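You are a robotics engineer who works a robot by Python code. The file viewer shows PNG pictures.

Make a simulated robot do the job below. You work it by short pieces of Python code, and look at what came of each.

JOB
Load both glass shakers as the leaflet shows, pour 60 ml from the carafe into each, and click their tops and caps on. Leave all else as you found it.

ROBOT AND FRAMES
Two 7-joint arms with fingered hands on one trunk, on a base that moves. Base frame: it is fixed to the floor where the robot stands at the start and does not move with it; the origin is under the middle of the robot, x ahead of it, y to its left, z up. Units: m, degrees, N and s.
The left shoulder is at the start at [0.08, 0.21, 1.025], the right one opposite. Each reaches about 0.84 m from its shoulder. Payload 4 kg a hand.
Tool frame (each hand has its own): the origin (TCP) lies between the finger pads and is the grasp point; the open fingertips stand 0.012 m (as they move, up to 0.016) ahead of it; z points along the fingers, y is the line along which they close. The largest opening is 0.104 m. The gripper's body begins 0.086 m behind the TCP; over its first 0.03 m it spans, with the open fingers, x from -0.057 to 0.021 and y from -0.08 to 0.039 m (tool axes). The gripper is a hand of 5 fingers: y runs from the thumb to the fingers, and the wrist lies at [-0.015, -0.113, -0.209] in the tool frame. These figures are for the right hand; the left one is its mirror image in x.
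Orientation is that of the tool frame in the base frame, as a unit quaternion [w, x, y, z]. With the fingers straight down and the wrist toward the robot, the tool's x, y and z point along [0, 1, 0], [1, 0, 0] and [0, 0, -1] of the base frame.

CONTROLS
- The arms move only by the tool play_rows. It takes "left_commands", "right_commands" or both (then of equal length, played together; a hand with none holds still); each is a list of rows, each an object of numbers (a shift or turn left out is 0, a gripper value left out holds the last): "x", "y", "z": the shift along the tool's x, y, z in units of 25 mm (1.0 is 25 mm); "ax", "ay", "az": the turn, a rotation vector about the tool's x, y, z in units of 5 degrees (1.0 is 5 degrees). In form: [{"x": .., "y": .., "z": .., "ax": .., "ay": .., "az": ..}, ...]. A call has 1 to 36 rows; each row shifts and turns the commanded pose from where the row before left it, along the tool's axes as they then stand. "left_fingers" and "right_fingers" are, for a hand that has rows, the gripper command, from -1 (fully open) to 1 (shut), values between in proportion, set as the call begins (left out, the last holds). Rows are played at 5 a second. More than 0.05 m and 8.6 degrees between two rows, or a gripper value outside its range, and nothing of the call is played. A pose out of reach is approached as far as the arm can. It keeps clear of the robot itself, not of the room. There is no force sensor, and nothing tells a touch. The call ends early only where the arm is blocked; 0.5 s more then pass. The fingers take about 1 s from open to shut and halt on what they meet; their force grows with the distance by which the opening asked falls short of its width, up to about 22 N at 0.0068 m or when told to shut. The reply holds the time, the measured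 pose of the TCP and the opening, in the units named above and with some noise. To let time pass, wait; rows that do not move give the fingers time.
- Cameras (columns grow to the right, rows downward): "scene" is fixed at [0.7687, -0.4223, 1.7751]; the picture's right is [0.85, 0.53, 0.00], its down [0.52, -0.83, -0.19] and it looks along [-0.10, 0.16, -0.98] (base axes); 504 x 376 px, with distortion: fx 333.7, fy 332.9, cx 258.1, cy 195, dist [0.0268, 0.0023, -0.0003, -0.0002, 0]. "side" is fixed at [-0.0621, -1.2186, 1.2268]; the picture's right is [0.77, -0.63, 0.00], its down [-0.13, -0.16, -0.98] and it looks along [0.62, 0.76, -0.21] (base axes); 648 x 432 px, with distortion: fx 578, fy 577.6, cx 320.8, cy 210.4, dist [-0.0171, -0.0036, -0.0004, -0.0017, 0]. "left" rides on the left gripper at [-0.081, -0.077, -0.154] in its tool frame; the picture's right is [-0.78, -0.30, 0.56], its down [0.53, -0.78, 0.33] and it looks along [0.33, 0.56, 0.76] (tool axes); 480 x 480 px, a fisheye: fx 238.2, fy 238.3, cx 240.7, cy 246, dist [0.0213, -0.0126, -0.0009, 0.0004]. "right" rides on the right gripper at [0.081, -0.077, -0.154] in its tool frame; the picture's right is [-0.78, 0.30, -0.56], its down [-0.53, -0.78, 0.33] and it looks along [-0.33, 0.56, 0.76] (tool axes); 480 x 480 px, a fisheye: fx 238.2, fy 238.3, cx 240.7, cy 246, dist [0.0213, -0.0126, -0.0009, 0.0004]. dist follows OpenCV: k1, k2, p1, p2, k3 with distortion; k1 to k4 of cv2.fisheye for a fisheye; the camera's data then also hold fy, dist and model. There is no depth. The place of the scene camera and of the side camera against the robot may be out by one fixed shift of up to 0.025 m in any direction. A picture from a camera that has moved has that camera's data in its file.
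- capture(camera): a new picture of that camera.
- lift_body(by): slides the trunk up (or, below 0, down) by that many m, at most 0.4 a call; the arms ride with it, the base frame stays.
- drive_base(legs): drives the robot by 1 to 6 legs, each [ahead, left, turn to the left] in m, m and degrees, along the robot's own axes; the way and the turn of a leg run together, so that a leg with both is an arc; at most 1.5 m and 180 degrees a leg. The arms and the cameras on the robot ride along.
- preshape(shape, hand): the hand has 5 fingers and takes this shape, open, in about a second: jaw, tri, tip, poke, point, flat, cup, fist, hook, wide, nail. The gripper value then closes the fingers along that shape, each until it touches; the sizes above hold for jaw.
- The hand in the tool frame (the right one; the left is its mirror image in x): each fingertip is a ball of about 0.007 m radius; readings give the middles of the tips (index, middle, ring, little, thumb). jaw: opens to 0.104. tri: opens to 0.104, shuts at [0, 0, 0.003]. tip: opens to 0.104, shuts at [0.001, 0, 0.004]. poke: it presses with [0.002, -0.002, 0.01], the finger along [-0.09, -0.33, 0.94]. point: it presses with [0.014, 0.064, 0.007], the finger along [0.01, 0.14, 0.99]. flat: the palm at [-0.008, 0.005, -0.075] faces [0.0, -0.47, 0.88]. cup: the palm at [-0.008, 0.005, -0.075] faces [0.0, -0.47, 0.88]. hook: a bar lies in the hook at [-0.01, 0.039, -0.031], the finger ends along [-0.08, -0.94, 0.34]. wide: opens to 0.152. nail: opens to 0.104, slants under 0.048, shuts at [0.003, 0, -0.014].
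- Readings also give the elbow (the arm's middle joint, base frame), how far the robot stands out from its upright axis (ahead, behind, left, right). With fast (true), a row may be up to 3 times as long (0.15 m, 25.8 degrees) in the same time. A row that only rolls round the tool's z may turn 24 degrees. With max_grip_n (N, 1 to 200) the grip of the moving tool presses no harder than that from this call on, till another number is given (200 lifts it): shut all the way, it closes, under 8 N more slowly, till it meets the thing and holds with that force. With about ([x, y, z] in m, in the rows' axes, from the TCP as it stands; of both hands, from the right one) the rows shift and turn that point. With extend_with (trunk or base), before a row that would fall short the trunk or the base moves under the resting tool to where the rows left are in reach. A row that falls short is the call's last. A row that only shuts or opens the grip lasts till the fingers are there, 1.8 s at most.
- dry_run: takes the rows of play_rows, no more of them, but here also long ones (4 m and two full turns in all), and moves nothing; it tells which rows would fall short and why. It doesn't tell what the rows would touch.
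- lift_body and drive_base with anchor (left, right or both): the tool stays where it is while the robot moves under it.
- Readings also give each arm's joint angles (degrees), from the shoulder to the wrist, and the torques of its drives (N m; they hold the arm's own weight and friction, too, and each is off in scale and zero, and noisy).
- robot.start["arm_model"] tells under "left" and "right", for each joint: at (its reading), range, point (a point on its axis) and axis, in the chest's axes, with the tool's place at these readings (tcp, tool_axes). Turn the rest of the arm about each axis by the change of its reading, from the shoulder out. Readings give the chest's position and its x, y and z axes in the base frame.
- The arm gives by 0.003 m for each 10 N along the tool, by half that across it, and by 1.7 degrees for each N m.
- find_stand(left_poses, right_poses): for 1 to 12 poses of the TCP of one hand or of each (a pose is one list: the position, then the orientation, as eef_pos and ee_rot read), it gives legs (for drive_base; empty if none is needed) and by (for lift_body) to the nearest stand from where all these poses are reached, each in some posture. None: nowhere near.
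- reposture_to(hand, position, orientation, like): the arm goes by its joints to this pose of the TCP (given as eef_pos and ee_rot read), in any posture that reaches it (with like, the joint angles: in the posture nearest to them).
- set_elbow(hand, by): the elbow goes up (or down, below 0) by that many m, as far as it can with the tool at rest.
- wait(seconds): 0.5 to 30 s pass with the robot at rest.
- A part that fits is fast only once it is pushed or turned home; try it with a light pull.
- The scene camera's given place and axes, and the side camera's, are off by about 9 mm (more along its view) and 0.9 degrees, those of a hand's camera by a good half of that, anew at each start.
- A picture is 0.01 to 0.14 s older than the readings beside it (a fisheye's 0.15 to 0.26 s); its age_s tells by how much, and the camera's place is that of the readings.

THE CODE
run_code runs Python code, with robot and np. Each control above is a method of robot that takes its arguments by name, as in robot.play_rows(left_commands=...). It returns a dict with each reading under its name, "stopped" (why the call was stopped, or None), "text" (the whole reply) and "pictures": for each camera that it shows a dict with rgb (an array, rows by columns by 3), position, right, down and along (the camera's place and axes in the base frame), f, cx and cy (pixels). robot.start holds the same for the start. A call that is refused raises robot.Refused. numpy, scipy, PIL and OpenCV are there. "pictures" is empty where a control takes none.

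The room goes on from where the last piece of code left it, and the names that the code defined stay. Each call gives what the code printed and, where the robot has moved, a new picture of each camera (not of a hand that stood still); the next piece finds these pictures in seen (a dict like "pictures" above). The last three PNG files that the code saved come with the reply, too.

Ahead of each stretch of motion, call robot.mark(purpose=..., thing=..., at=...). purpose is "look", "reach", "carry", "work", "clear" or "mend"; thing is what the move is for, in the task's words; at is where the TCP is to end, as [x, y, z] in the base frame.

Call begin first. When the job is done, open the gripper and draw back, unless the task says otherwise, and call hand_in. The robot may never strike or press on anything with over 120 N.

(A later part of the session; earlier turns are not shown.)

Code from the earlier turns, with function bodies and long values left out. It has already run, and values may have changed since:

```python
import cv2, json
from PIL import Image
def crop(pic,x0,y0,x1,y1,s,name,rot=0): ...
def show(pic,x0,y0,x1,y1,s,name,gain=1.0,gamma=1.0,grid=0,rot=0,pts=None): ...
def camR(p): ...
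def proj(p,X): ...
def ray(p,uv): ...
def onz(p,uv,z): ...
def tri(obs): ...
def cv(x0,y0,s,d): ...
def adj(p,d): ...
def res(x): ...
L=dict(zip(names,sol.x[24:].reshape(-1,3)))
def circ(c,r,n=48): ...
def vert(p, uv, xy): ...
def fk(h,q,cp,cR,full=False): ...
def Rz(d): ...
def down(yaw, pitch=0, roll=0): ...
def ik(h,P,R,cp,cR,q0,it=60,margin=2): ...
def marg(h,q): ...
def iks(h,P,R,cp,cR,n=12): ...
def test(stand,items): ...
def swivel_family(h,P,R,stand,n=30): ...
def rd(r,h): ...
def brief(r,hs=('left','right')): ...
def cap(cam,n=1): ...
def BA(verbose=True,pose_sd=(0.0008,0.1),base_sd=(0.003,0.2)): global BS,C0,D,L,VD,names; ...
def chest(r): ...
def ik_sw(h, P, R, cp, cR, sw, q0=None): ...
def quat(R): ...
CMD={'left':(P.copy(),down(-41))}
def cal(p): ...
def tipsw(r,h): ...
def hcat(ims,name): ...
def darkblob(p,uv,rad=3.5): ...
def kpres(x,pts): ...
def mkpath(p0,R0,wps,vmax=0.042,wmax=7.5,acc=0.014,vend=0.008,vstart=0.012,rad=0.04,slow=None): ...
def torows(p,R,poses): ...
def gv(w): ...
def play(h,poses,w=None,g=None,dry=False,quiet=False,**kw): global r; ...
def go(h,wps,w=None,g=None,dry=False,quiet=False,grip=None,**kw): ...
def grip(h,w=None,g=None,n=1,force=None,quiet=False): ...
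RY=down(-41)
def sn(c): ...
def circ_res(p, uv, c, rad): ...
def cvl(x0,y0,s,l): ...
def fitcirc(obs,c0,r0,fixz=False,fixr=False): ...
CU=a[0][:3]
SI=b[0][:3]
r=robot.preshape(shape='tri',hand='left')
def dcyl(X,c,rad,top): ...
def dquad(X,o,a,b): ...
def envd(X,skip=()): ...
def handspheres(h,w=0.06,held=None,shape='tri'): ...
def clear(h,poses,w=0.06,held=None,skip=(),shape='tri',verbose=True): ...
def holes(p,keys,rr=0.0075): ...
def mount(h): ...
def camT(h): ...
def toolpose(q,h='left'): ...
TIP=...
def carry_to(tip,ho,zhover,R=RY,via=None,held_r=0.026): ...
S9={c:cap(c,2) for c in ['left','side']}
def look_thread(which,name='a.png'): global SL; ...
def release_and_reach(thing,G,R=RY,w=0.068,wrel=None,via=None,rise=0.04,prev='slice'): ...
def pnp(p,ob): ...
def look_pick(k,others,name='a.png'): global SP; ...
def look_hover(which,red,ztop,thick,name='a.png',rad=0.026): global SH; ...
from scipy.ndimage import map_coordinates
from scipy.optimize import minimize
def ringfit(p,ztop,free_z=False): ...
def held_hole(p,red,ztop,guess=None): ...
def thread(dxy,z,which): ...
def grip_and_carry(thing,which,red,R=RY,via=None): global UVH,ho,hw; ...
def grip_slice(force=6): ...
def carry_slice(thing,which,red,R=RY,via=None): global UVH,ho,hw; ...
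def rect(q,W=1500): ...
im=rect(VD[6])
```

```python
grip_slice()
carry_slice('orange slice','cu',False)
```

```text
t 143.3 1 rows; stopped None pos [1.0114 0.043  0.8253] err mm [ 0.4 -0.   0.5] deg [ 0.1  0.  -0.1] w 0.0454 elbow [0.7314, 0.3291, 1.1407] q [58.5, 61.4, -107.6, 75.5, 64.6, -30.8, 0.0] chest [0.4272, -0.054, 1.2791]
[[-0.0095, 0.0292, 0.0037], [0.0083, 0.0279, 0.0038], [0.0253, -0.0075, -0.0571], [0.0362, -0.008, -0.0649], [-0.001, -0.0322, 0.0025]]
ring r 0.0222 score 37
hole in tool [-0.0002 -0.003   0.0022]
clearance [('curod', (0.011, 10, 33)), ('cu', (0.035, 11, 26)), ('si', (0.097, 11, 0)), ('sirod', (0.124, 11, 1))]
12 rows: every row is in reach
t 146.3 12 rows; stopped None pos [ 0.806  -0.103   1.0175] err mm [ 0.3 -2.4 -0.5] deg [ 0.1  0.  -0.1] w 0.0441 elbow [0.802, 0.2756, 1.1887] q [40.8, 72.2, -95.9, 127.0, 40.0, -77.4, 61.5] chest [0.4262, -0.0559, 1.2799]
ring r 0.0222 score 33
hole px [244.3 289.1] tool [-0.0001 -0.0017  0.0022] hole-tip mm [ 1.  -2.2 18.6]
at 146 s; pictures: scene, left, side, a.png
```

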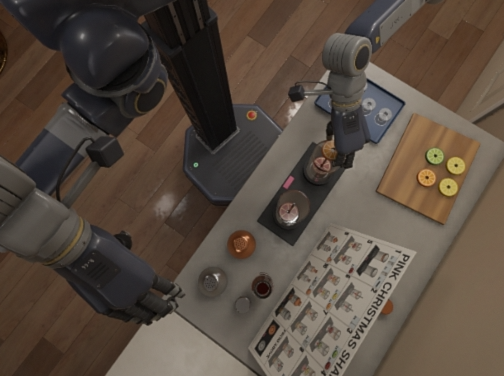

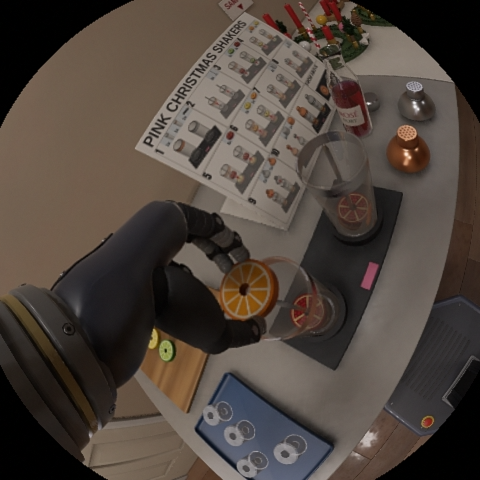

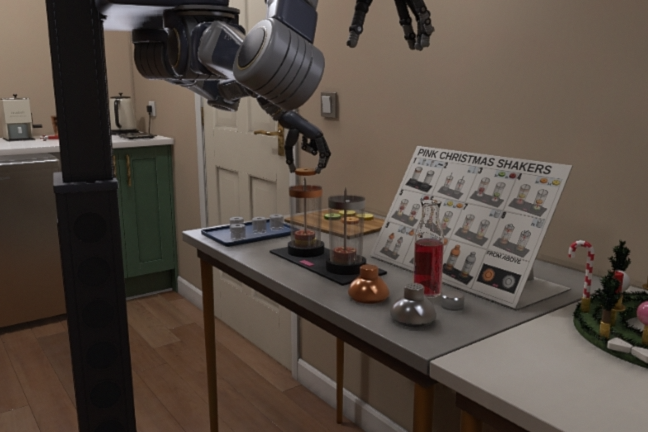

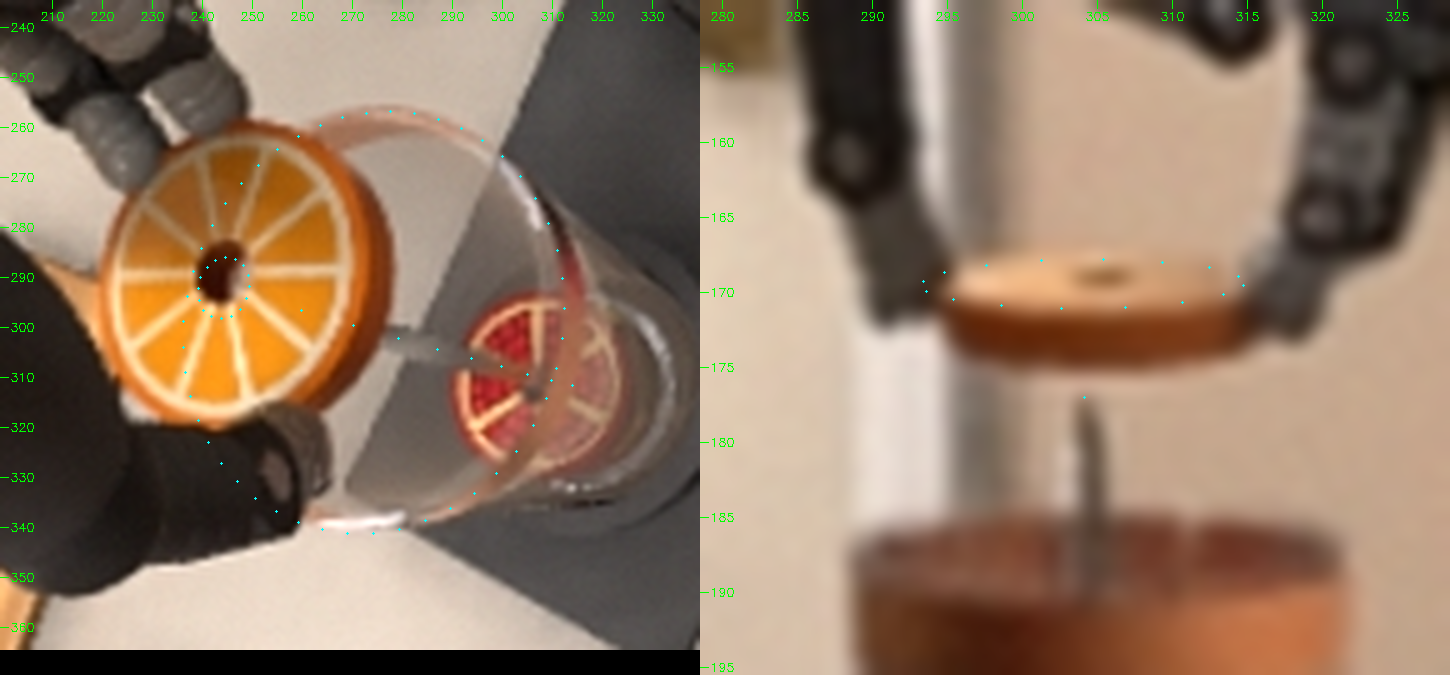

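```python
thread((-0.0007,0.0011),0.987,'cu')
```

```text
t 147.5 5 rows; stopped None pos [ 0.8043 -0.1013  0.9871] err mm [-0.7 -1.8  0.1] deg [ 0.1  0.  -0.1] w 0.0441 elbow [0.7964, 0.278, 1.1764] q [42.4, 69.0, -102.6, 125.5, 33.5, -73.6, 62.3] chest [0.4262, -0.0559, 1.2803]
at 148 s; pictures: scene, left, side, a.png
```

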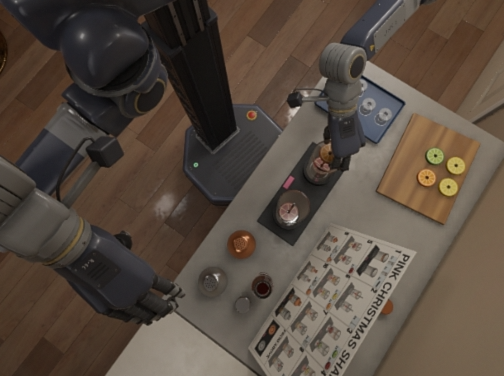

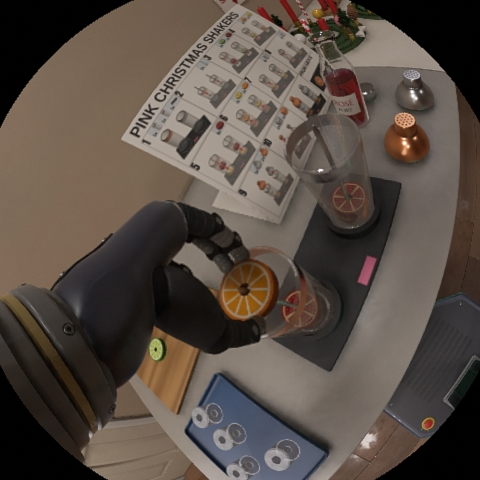

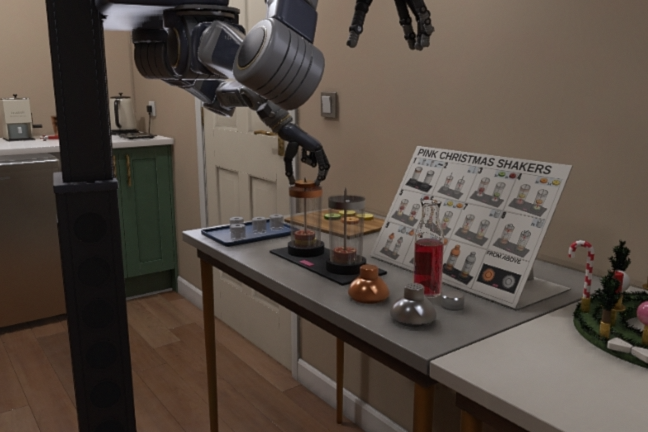

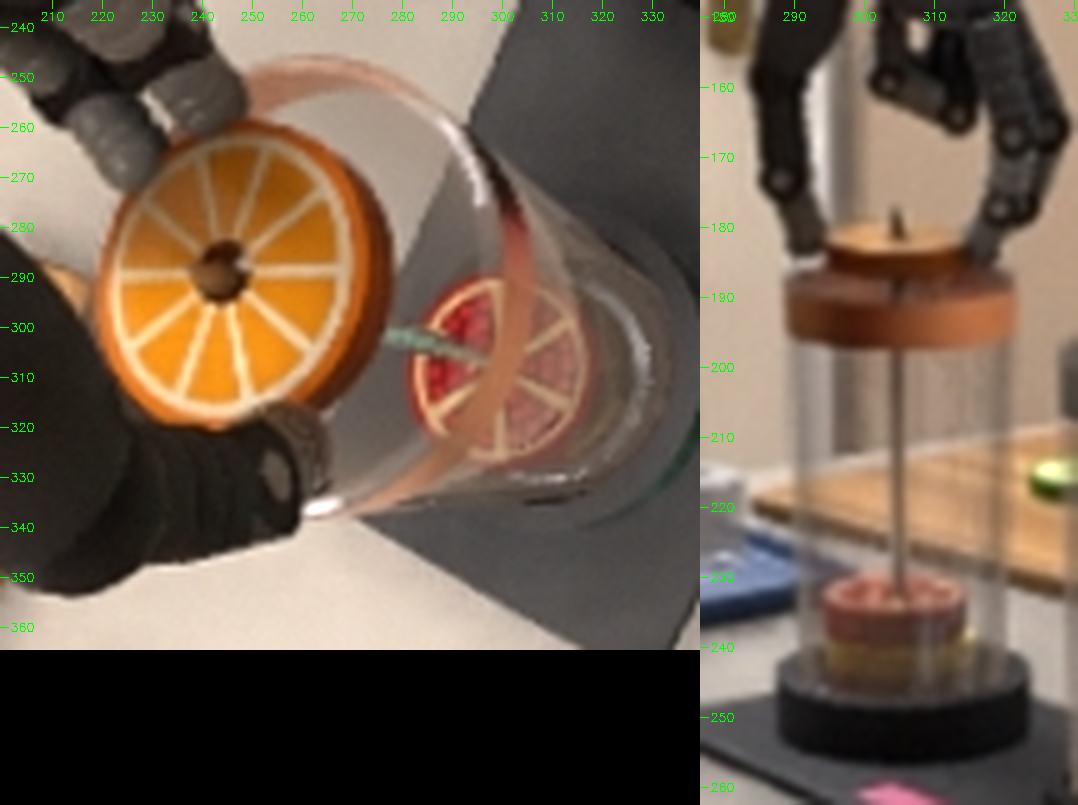

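```python
release_and_reach('yellow slice',np.r_[L['Y3'][:2],0.8248],R=down(-38),prev='orange slice')
o=look_pick('Y3',['G2'])
```

```text
clearance [('cu', (0.014, 0, 0)), ('curod', (0.029, 0, 8)), ('wall', (0.041, 13, 6)), ('si', (0.087, 0, 0))]
16 rows: every row is in reach
t 152.5 16 rows; stopped None pos [1.1511 0.0517 0.8251] err mm [ 0.4 -1.2  0.3] deg [0.1 0.2 0.2] w 0.0691 elbow [0.7993, 0.2264, 1.1344] q [31.6, 61.5, -81.6, 30.1, 91.1, -37.1, -37.3] chest [0.4282, -0.0552, 1.2799]
true tool [1.152  0.051  0.8256] slice top in tool [ 0.0006 -0.0023  0.0035] res [-0.2 -0.   0.1 -0. ]
at 153 s; pictures: scene, left, side, a.png
```

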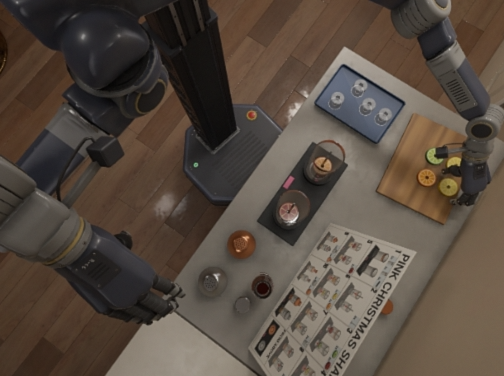

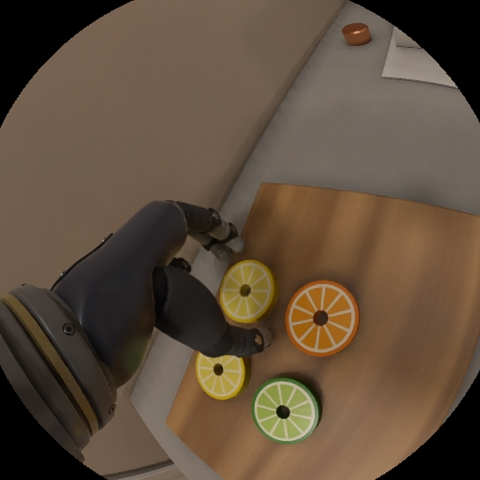

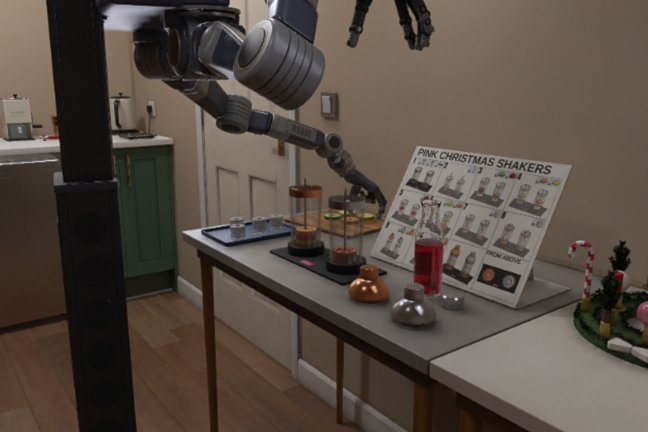

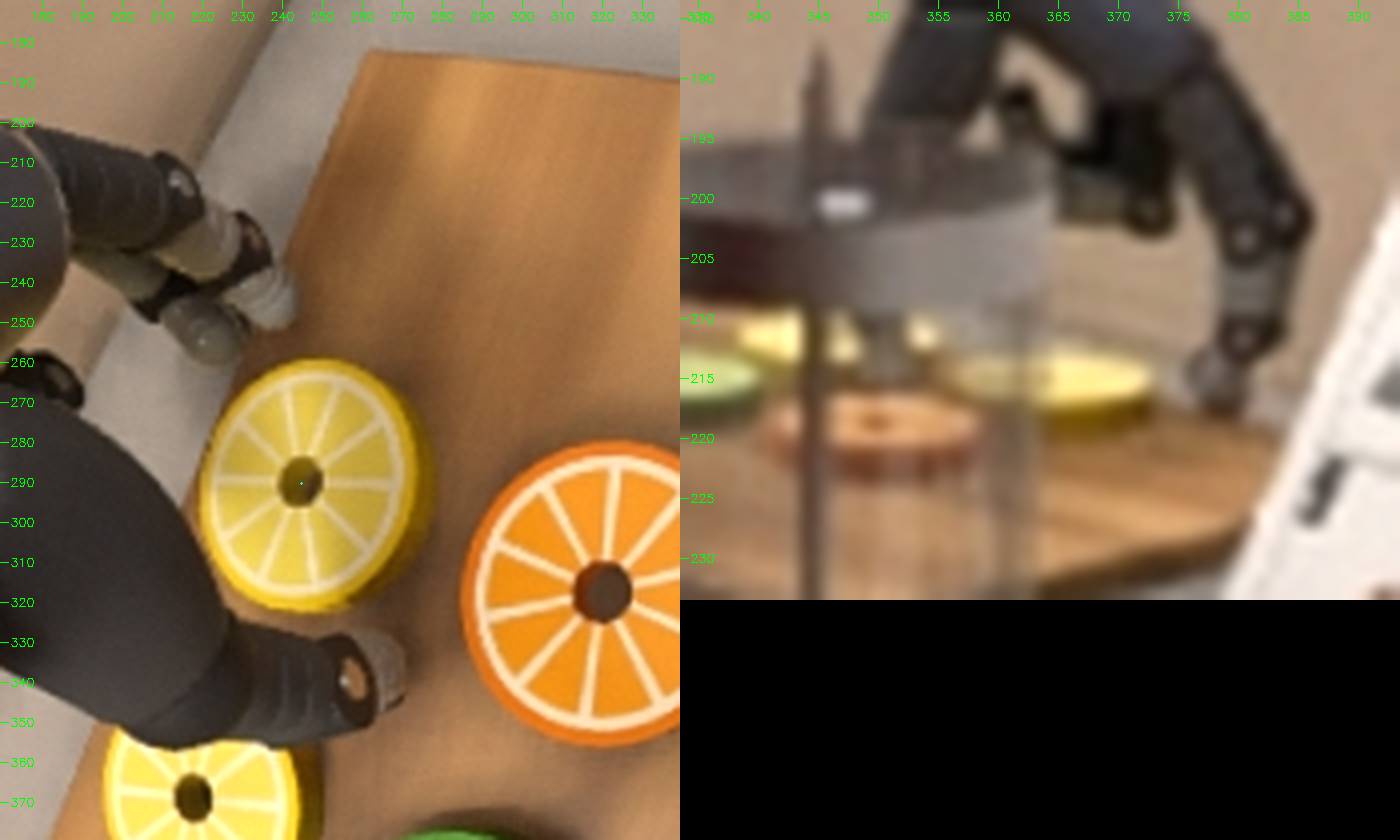

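```python
P_=CMD['left'][0]+CMD['left'][1]@np.array([0,-0.001,0.0008])
play('left',[(P_,CMD['left'][1])],quiet=True)
grip_slice()
carry_slice('yellow slice','si',False)
```

```text
t 154.4 1 rows; stopped None pos [1.1513 0.0527 0.8236] err mm [ 1.4 -0.8 -0.4] deg [-0.1  0.1  0.2] w 0.0452 elbow [0.7969, 0.2239, 1.1336] q [31.8, 61.3, -81.6, 30.3, 90.9, -36.9, -37.3] chest [0.4279, -0.0553, 1.2799]
[[-0.009, 0.0268, 0.0049], [0.0081, 0.0285, 0.0037], [0.0262, -0.0075, -0.0559], [0.0371, -0.0097, -0.0621], [-0.0003, -0.0354, 0.0033]]
ring r 0.0222 score 35
hole in tool [ 0.001  -0.0019  0.0022]
clearance [('sirod', (0.011, 15, 26)), ('si', (0.035, 16, 26)), ('wall', (0.047, 0, 18)), ('cu', (0.048, 11, 8))]
17 rows: every row is in reach
t 158.4 17 rows; stopped None pos [ 0.7933 -0.263   1.0175] err mm [-1.4 -1.4 -0.5] deg [ 0.2 -0.1  0.2] w 0.0431 elbow [0.8424, 0.0961, 1.2103] q [3.9, 76.2, -89.9, 101.6, 41.1, -81.1, 73.0] chest [0.426, -0.0562, 1.2798]
ring r 0.0220 score 30
hole px [243.2 290. ] tool [ 0.0012 -0.0018  0.0022] hole-tip mm [ 0.  -1.3 19.5]
at 158 s; pictures: scene, left, side, a.png
```

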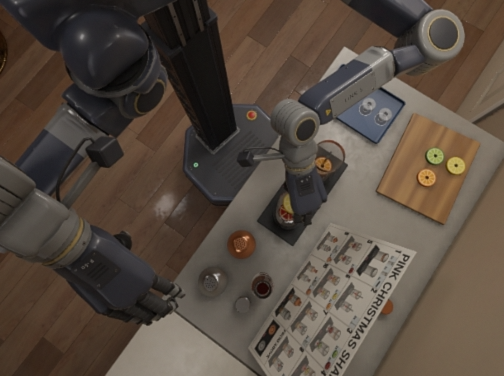

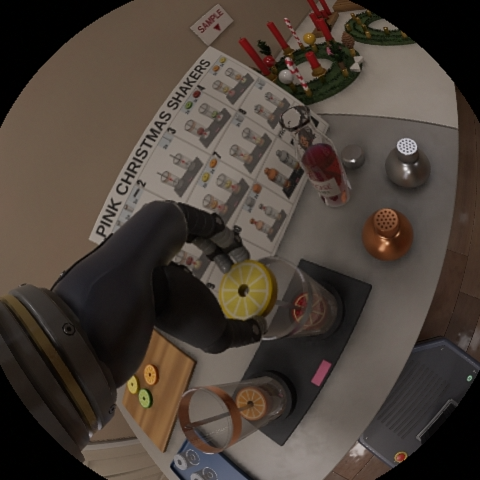

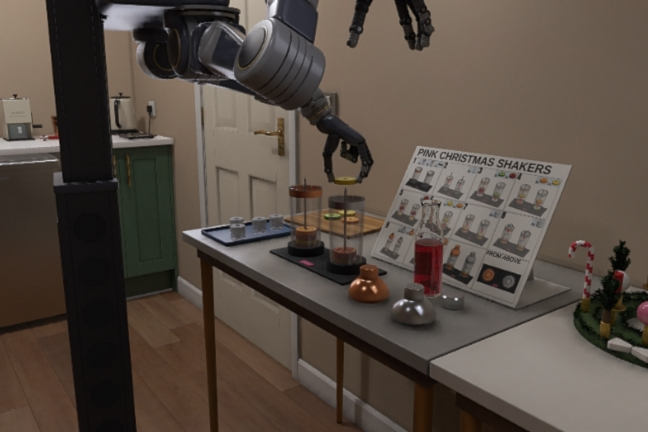

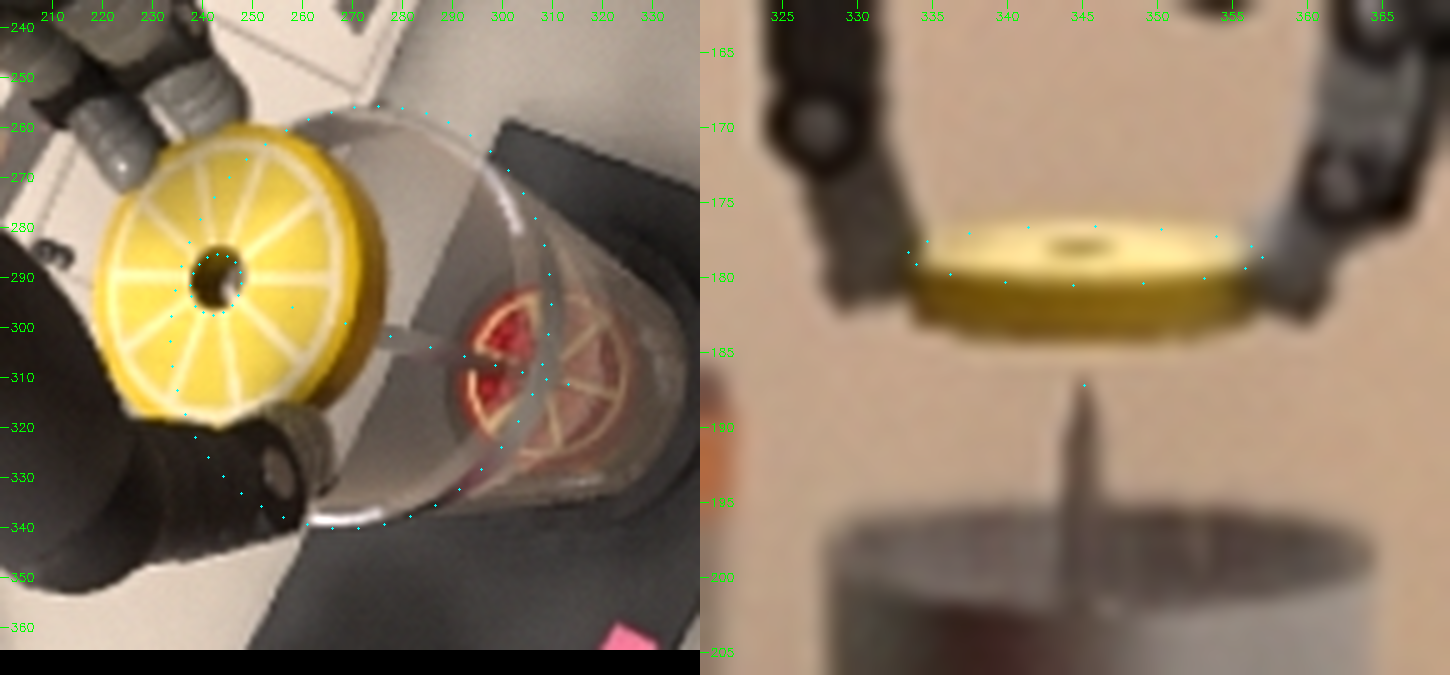

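```python
thread((0,0.0),0.9865,'si')
pts=np.vstack([circ(L[k],rr,24) for k in ('I1','I2','I3','I4') for rr in (0.006,0.019)]+[circ(L[k]-[0,0,0.04],0.019,24) for k in ('I1','I2','I3','I4')])
a=show(VD[7],330,345,460,445,6,None,gain=1.5,grid=10,pts=proj(VD[7],pts));q=cal(S9['left']);b=show(q,195,385,320,480,6,None,gain=1.5,grid=10,pts=proj(q,pts));hcat([a,b],'b.png')
```

```text
t 159.6 5 rows; stopped None pos [ 0.7937 -0.2615  0.9857] err mm [-1.   0.1 -0.8] deg [ 0.2 -0.1  0. ] w 0.0431 elbow [0.8385, 0.1, 1.1894] q [4.6, 72.3, -93.3, 100.3, 36.6, -78.1, 73.6] chest [0.426, -0.0561, 1.2798]
at 160 s; pictures: scene, left, side, a.png, b.png
```

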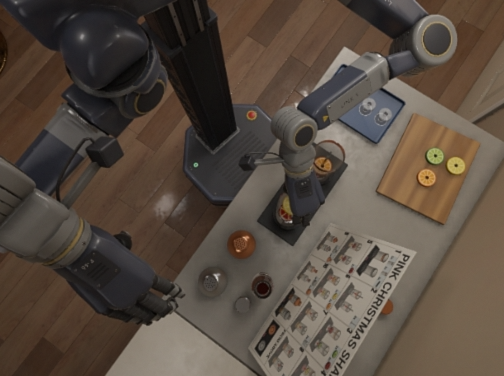

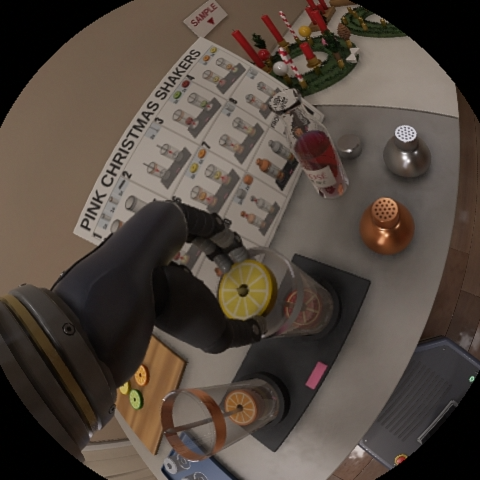

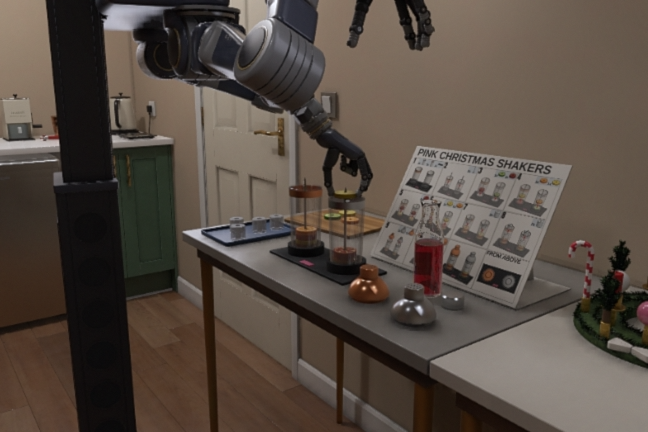

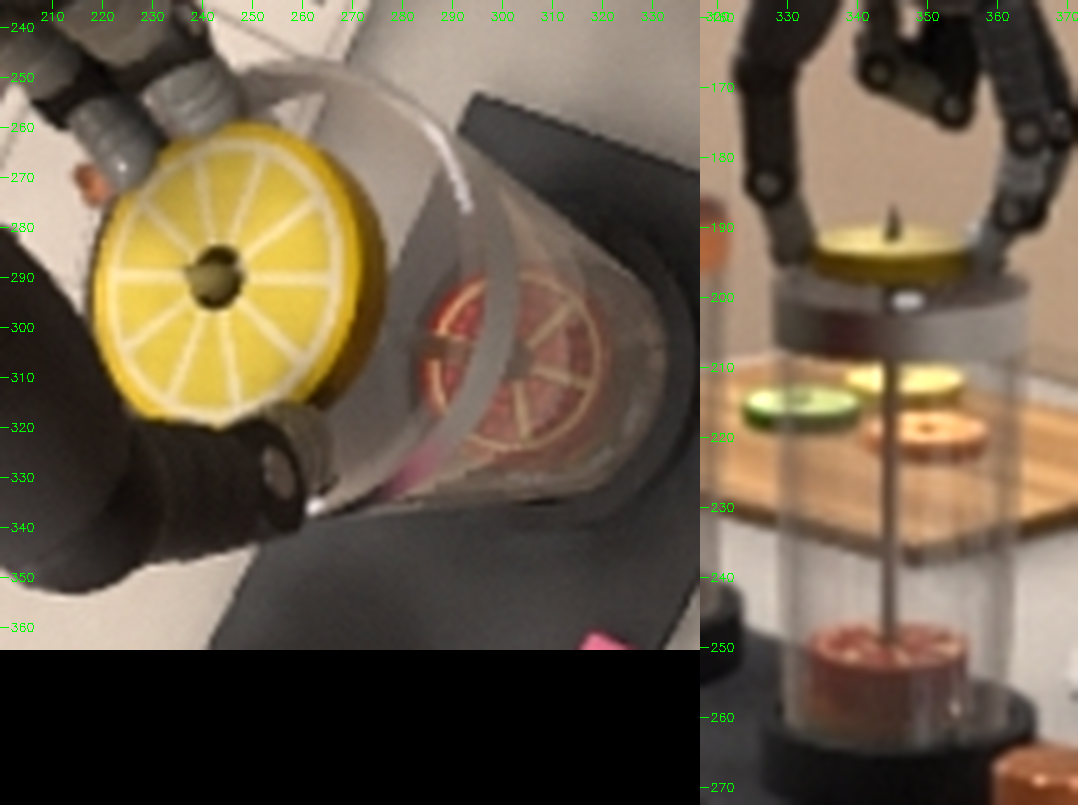

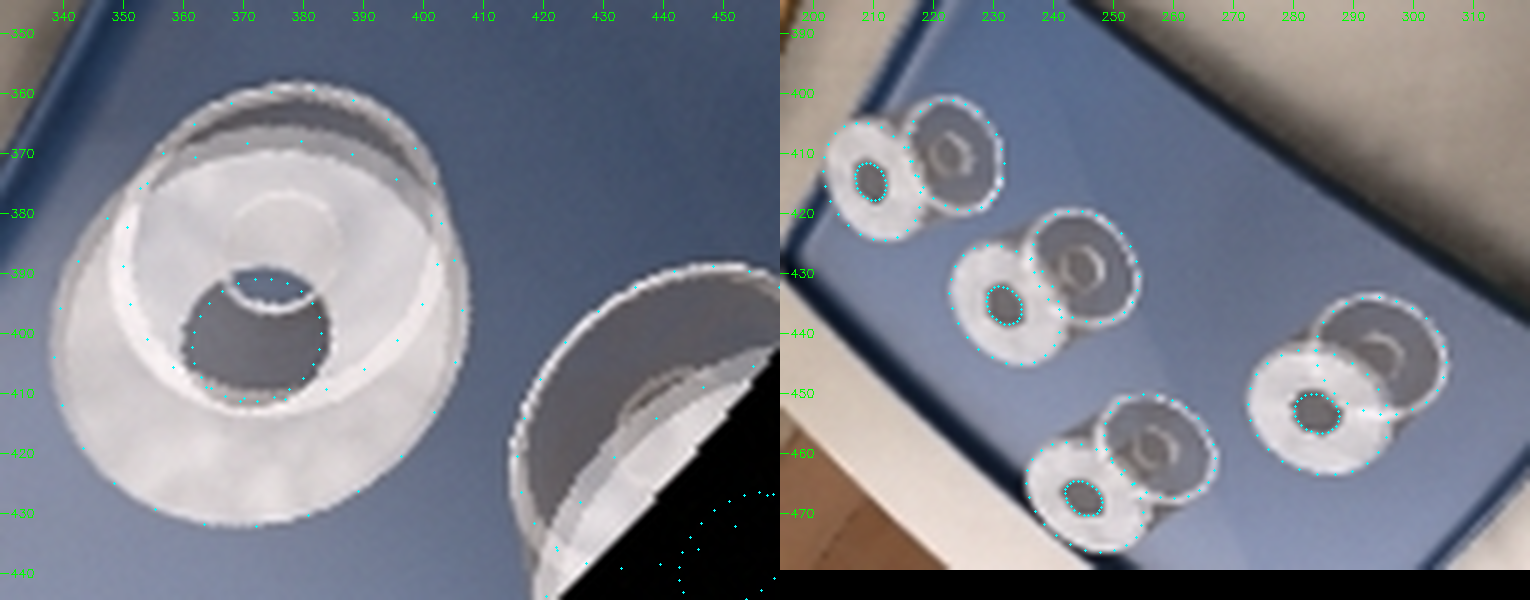

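```python
release_and_reach('ice tube',np.r_[L['I4'][:2],0.838],R=down(-60),w=0.058,wrel=0.066,prev='yellow slice',via=[(np.array([0.885,-0.04,1.02]),down(-48))])
SP={c:cap(c,1) for c in ['left','side']}
q=cal(SP['left']);a=show(q,170,200,340,380,4,None,gain=1.6,grid=10,pts=proj(q,np.vstack([circ(L['I4'],0.0195),circ(L['I4'],0.007,16)])))
q=cal(SP['side']);b=show(q,240,170,380,280,6,None,gain=1.7,grid=10);hcat([a,b],'a.png')
```

```text
clearance [('si', (0.014, 0, 0)), ('curod', (0.018, 5, 8)), ('sirod', (0.023, 0, 8)), ('cu', (0.042, 6, 8))]
17 rows: every row is in reach
t 164.9 17 rows; stopped None pos [0.8847 0.1444 0.8386] err mm [-0.9 -0.1  0.6] deg [-0.   0.1  0.1] w 0.058 elbow [0.6049, 0.3993, 1.1648] q [90.0, 65.5, -118.2, 92.2, 92.7, -36.9, -51.0] chest [0.4263, -0.0549, 1.2793]
at 165 s; pictures: scene, left, side, a.png
```

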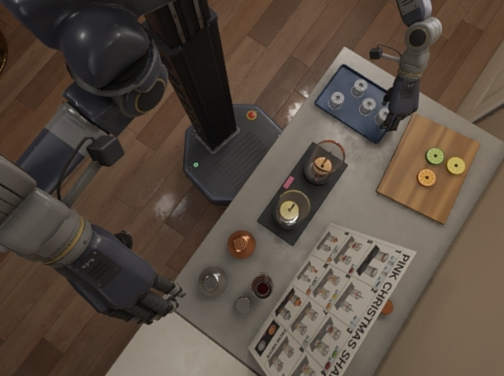

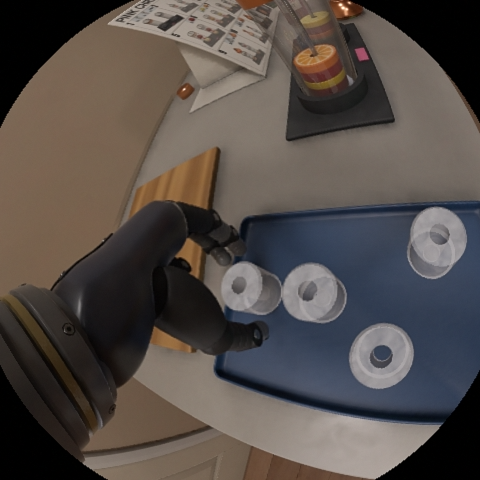

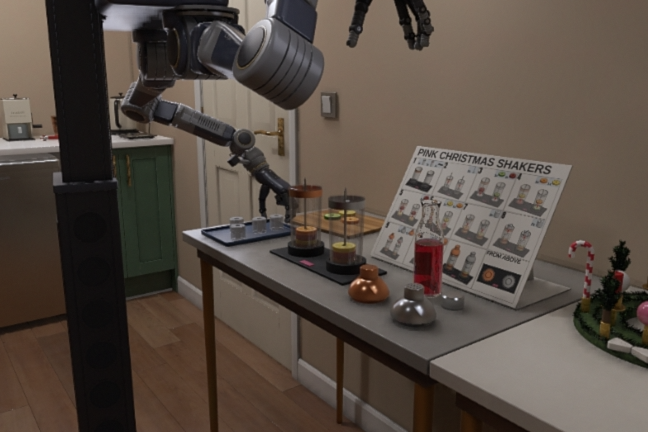

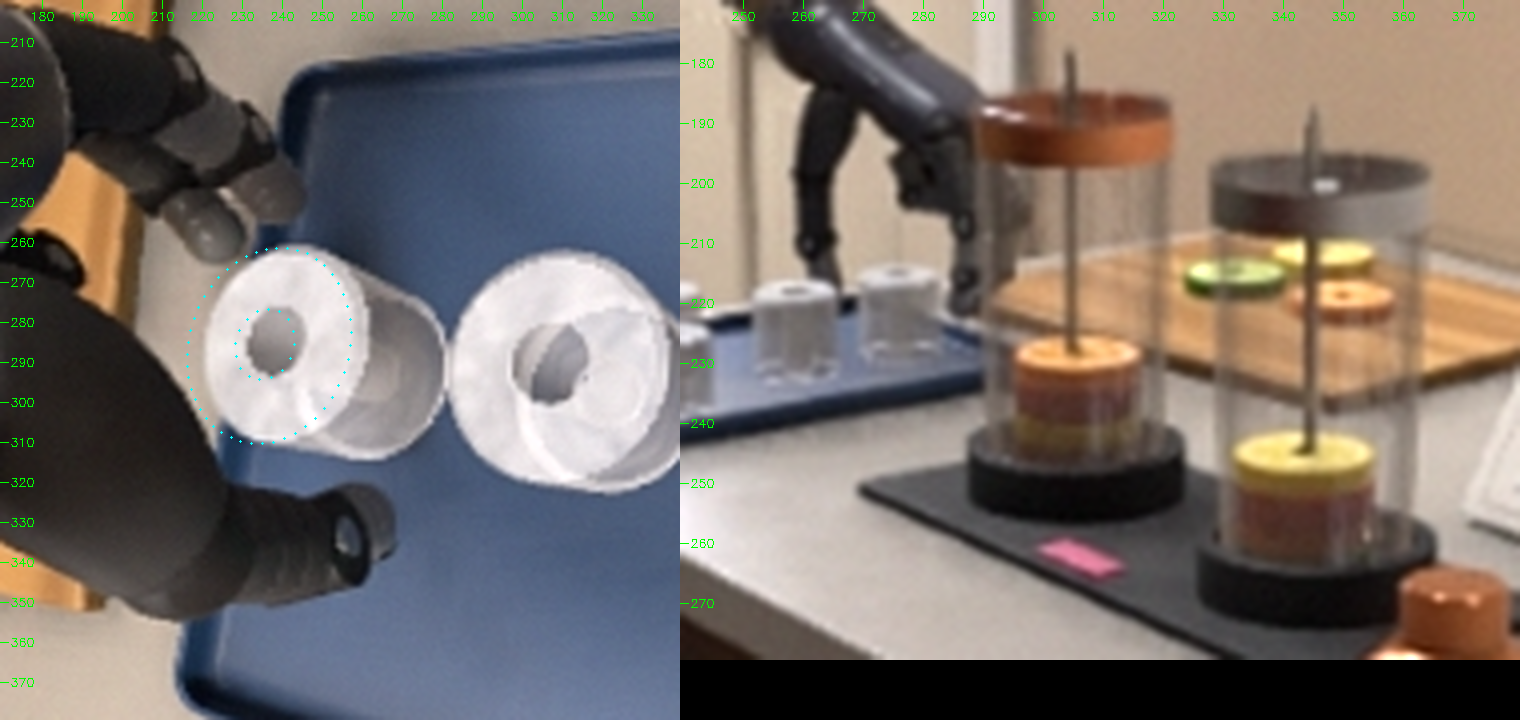

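```python
grip('left',g=1,force=7);print(r['left_fingertips'])
def icefit(p,ztop):
    c=camT('left');B=p['f32'].mean(2)
    a=np.radians(np.arange(0,360,6));cs=np.stack([np.cos(a),np.sin(a),0*a],1)
    def sc(x):
        o=np.array([x[0],x[1],ztop]);s=lambda rr:map_coordinates(B,proj(c,o+cs*rr)[:,::-1].T,order=1)
        return -np.clip(s(x[2]+0.0008)-s(x[2]-0.0008),-10,35).mean()
    best=min(((sc([x,y,0.007]),x,y) for x in np.arange(-0.006,0.0061,0.0007) for y in np.arange(-0.009,0.0061,0.0007)))
    s=minimize(sc,[best[1],best[2],0.007],method='Nelder-Mead',options=dict(xatol=1e-5,fatol=1e-3,initial_simplex=np.array([best[1],best[2],0.007])+0.0004*np.vstack([np.zeros(3),np.eye(3)])))
    o=np.array([s.x[0],s.x[1],ztop]);print('ice hole r %.4f score %.0f'%(s.x[2],-s.fun));return o,proj(c,o)[0]
p=cap('left',1);ho,UVH=icefit(p,-0.007);print(ho,UVH)
show(p,190,225,310,345,5,'a.png',gain=1.6,grid=10,pts=proj(camT('left'),np.vstack([circ(ho,0.007,16),circ(ho,0.0195),circ(ho+[0,0,0.04],0.0195)])))
```

```text
t 166.4 1 rows; stopped None pos [0.8847 0.1443 0.839 ] err mm [-0.9 -0.2  1. ] deg [0.1 0.3 0.1] w 0.0329 elbow [0.6049, 0.3993, 1.1648] q [90.0, 65.6, -118.2, 92.3, 92.7, -36.9, -50.8] chest [0.4263, -0.0549, 1.2793]
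[[-0.0089, 0.0219, 0.0043], [0.0092, 0.0216, 0.0045], [0.0252, -0.0079, -0.0548], [0.0357, -0.0077, -0.0616], [0.0006, -0.0267, 0.0027]]
ice hole r 0.0068 score 33
[-0.0035 -0.0031 -0.007 ] [241.792 286.389]
at 166 s; pictures: scene, left, side, a.png
```

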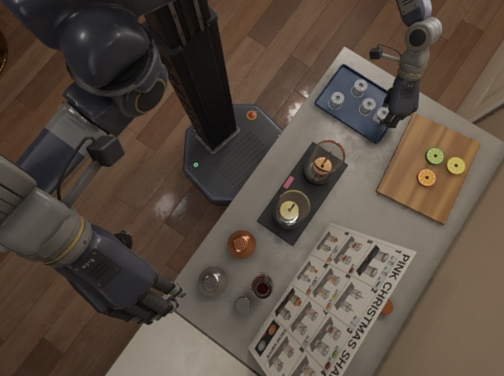

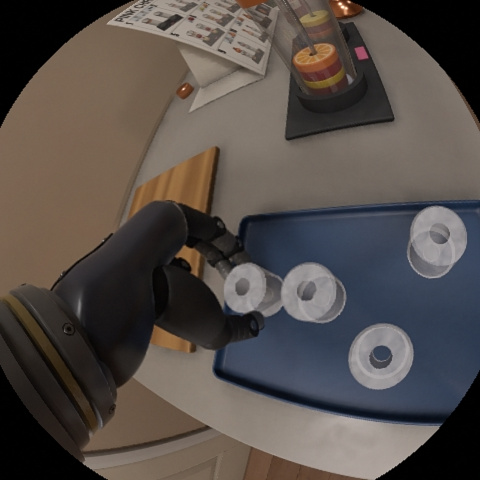

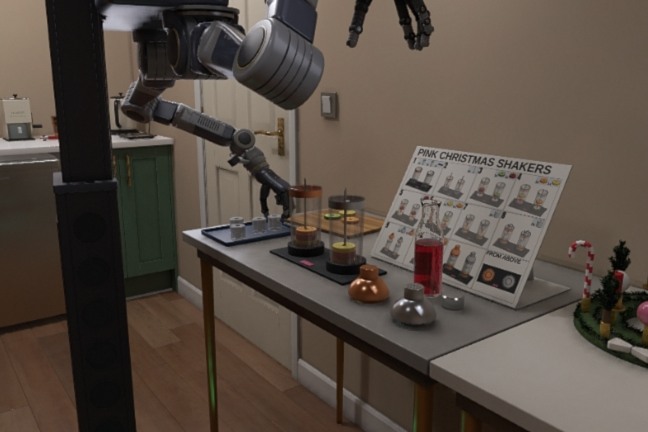

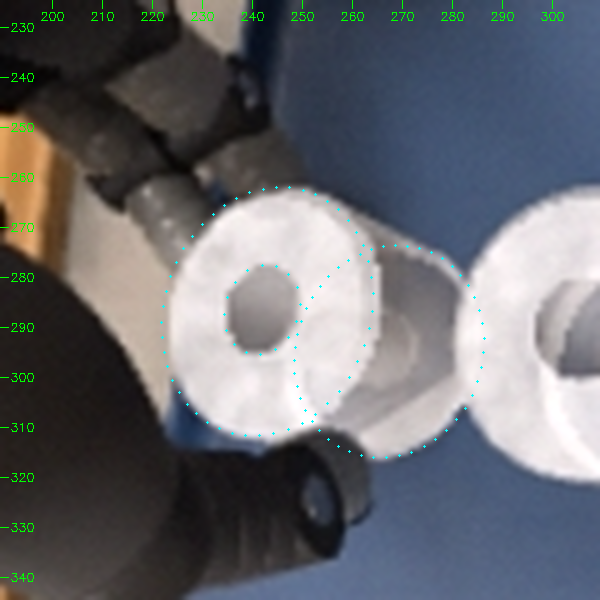

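```python
def carry_ice(which,via=None):
    global ho,SH
    p=cap('left',1);ho,uv=icefit(p,-0.007);tip=TIP[which];R=RY;zh=1.04
    robot.mark(purpose='carry',thing='ice tube',at=np.r_[tip[:2],0.986].tolist())
    T=np.r_[tip[:2]+[0,0.0005]-(R@ho)[:2],zh];p0,R0=CMD['left'];d=T[:2]-p0[:2];u=d/np.linalg.norm(d)
    wps=[(p0+[0,0,0.085],R0)]+(via or [])+[(np.r_[T[:2]-u*0.08,zh+0.012],R),(T,R)]
    poses=mkpath(p0,R0,wps,vend=0.005,vstart=0.008,rad=0.035)
    c=clear('left',poses,0.039,held=[[np.cos(a)*0.012,np.sin(a)*0.012,0.026,0.008] for a in np.arange(8)*np.pi/4],skip=['table'])
    if c>0.004 and play('left',poses,dry=True): play('left',poses)
    else: raise RuntimeError('path')
    SH={c:cap(c,2) for c in ['left','side']};C=CU if which=='cu' else SI
    h_,uv=icefit(SH['left'],-0.007);q=cal(SH['left']);tp,tR=toolpose(q);hw=tp+tR@h_
    print('tool',ho,h_,'hole-tip mm',np.round((hw-tip)*1000,1))
    pts=np.vstack([circ(np.r_[tip[:2],hw[2]],0.007,16),circ(np.r_[tip[:2],hw[2]-0.04],0.0195,24)])
    a=show(q,200,235,340,365,5,None,gain=1.6,grid=10,pts=proj(q,np.vstack([pts,circ(C,0.0415)]+[[tip[0],tip[1],z] for z in np.arange(0.87,0.99,0.02)])))
    q=cal(SH['side']);u=proj(q,tip)[0];b=show(q,u[0]-25,u[1]-32,u[0]+25,u[1]+15,14,None,gain=1.7,grid=5,pts=proj(q,np.vstack([tip,circ(np.r_[tip[:2],hw[2]],0.0195,12),circ(np.r_[tip[:2],hw[2]-0.04],0.0195,12)])))
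    hcat([a,b],'a.png')
carry_ice('cu')
```

```text
ice hole r 0.0068 score 33
clearance [('curod', (0.011, 12, 33)), ('cu', (0.036, 12, 26)), ('si', (0.111, 12, 27)), ('sirod', (0.136, 12, 0))]
13 rows: every row is in reach
t 169.6 13 rows; stopped None pos [ 0.8063 -0.0984  1.0404] err mm [-1.6 -0.3  0.4] deg [ 0.1  0.2 -0.1] w 0.0308 elbow [0.8089, 0.278, 1.2312] q [40.7, 80.2, -94.2, 128.2, 46.7, -75.4, 64.6] chest [0.4264, -0.0552, 1.2809]
ice hole r 0.0069 score 32
tool [-0.0035 -0.003  -0.007 ] [-0.005 -0.002 -0.007] hole-tip mm [-0.3 -1.4 49.7]
at 170 s; pictures: scene, left, side, a.png
```

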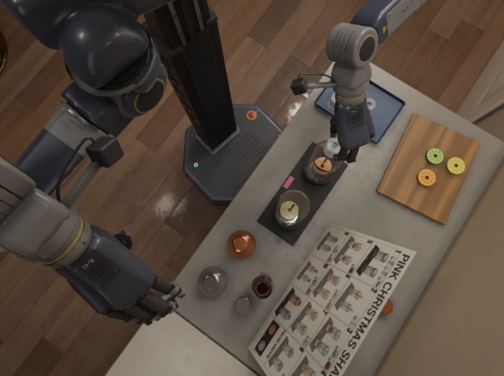

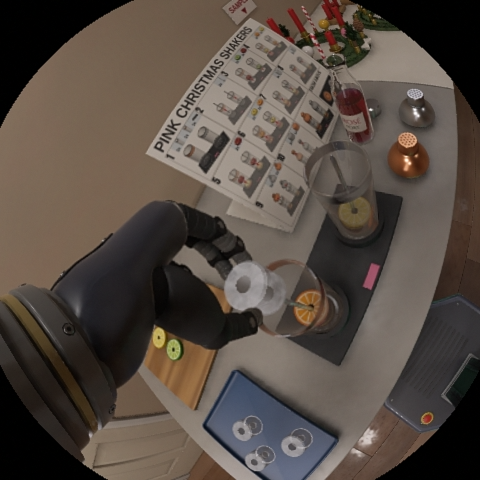

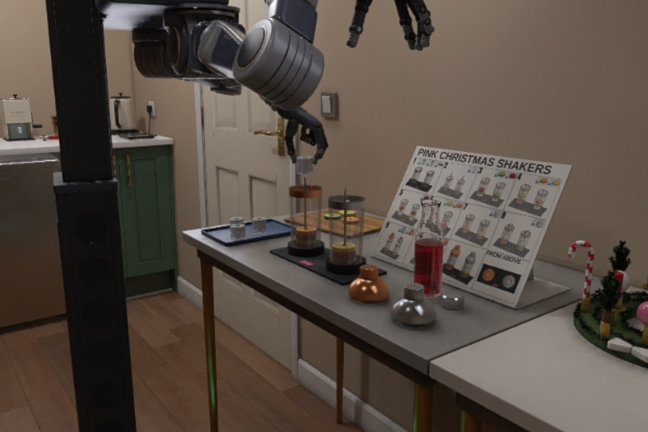

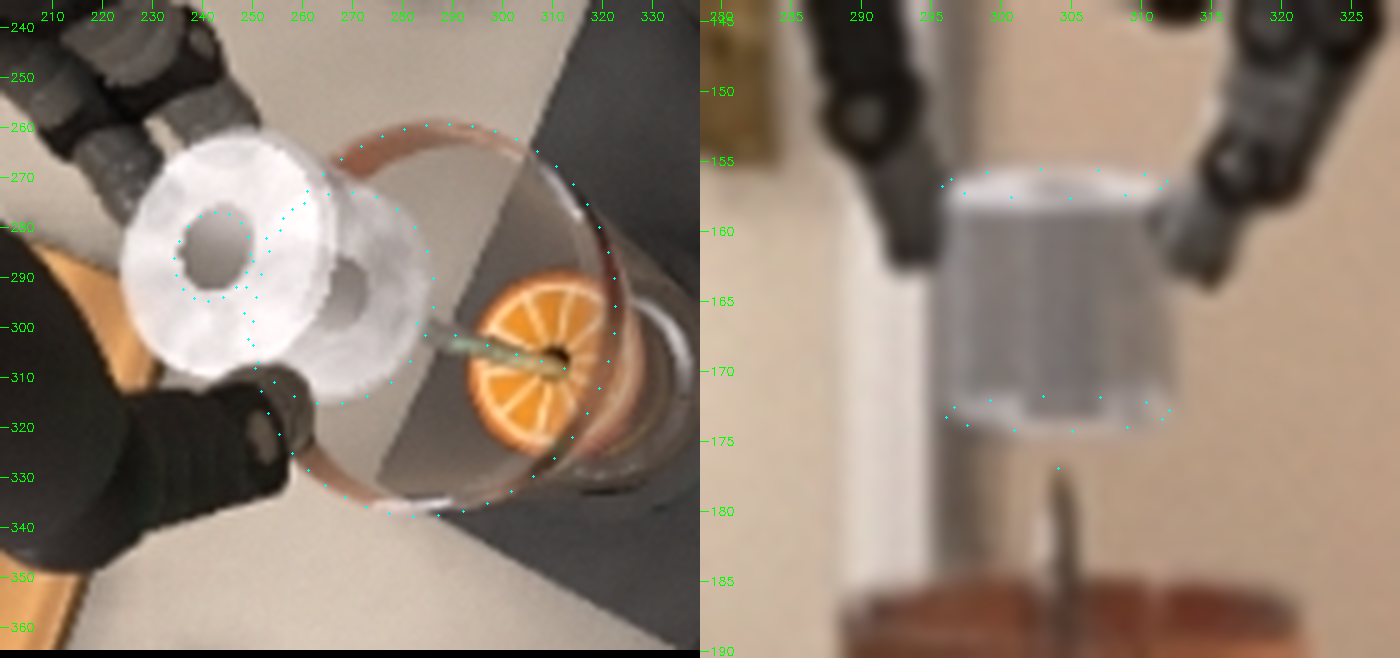

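```python
def thread_ice(dxy,which):
    T=CMD['left'][0]+[dxy[0],dxy[1],0];R=CMD['left'][1]
    go('left',[(T-[0,0,0.005],R),(np.r_[T[:2],0.984],R)],vmax=0.012,vstart=0.005,vend=0.005,rad=0.003)
    look_thread(which)
thread_ice((0,0.0005),'cu')
```

```text
t 171.1 6 rows; stopped None pos [ 0.8073 -0.0976  0.9831] err mm [-0.6 -0.  -0.9] deg [ 0.1  0.2 -0.2] w 0.0308 elbow [0.8027, 0.2816, 1.2002] q [42.4, 74.1, -105.1, 125.3, 35.0, -69.7, 65.8] chest [0.4252, -0.0553, 1.2781]
at 171 s; pictures: scene, left, side, a.png
```

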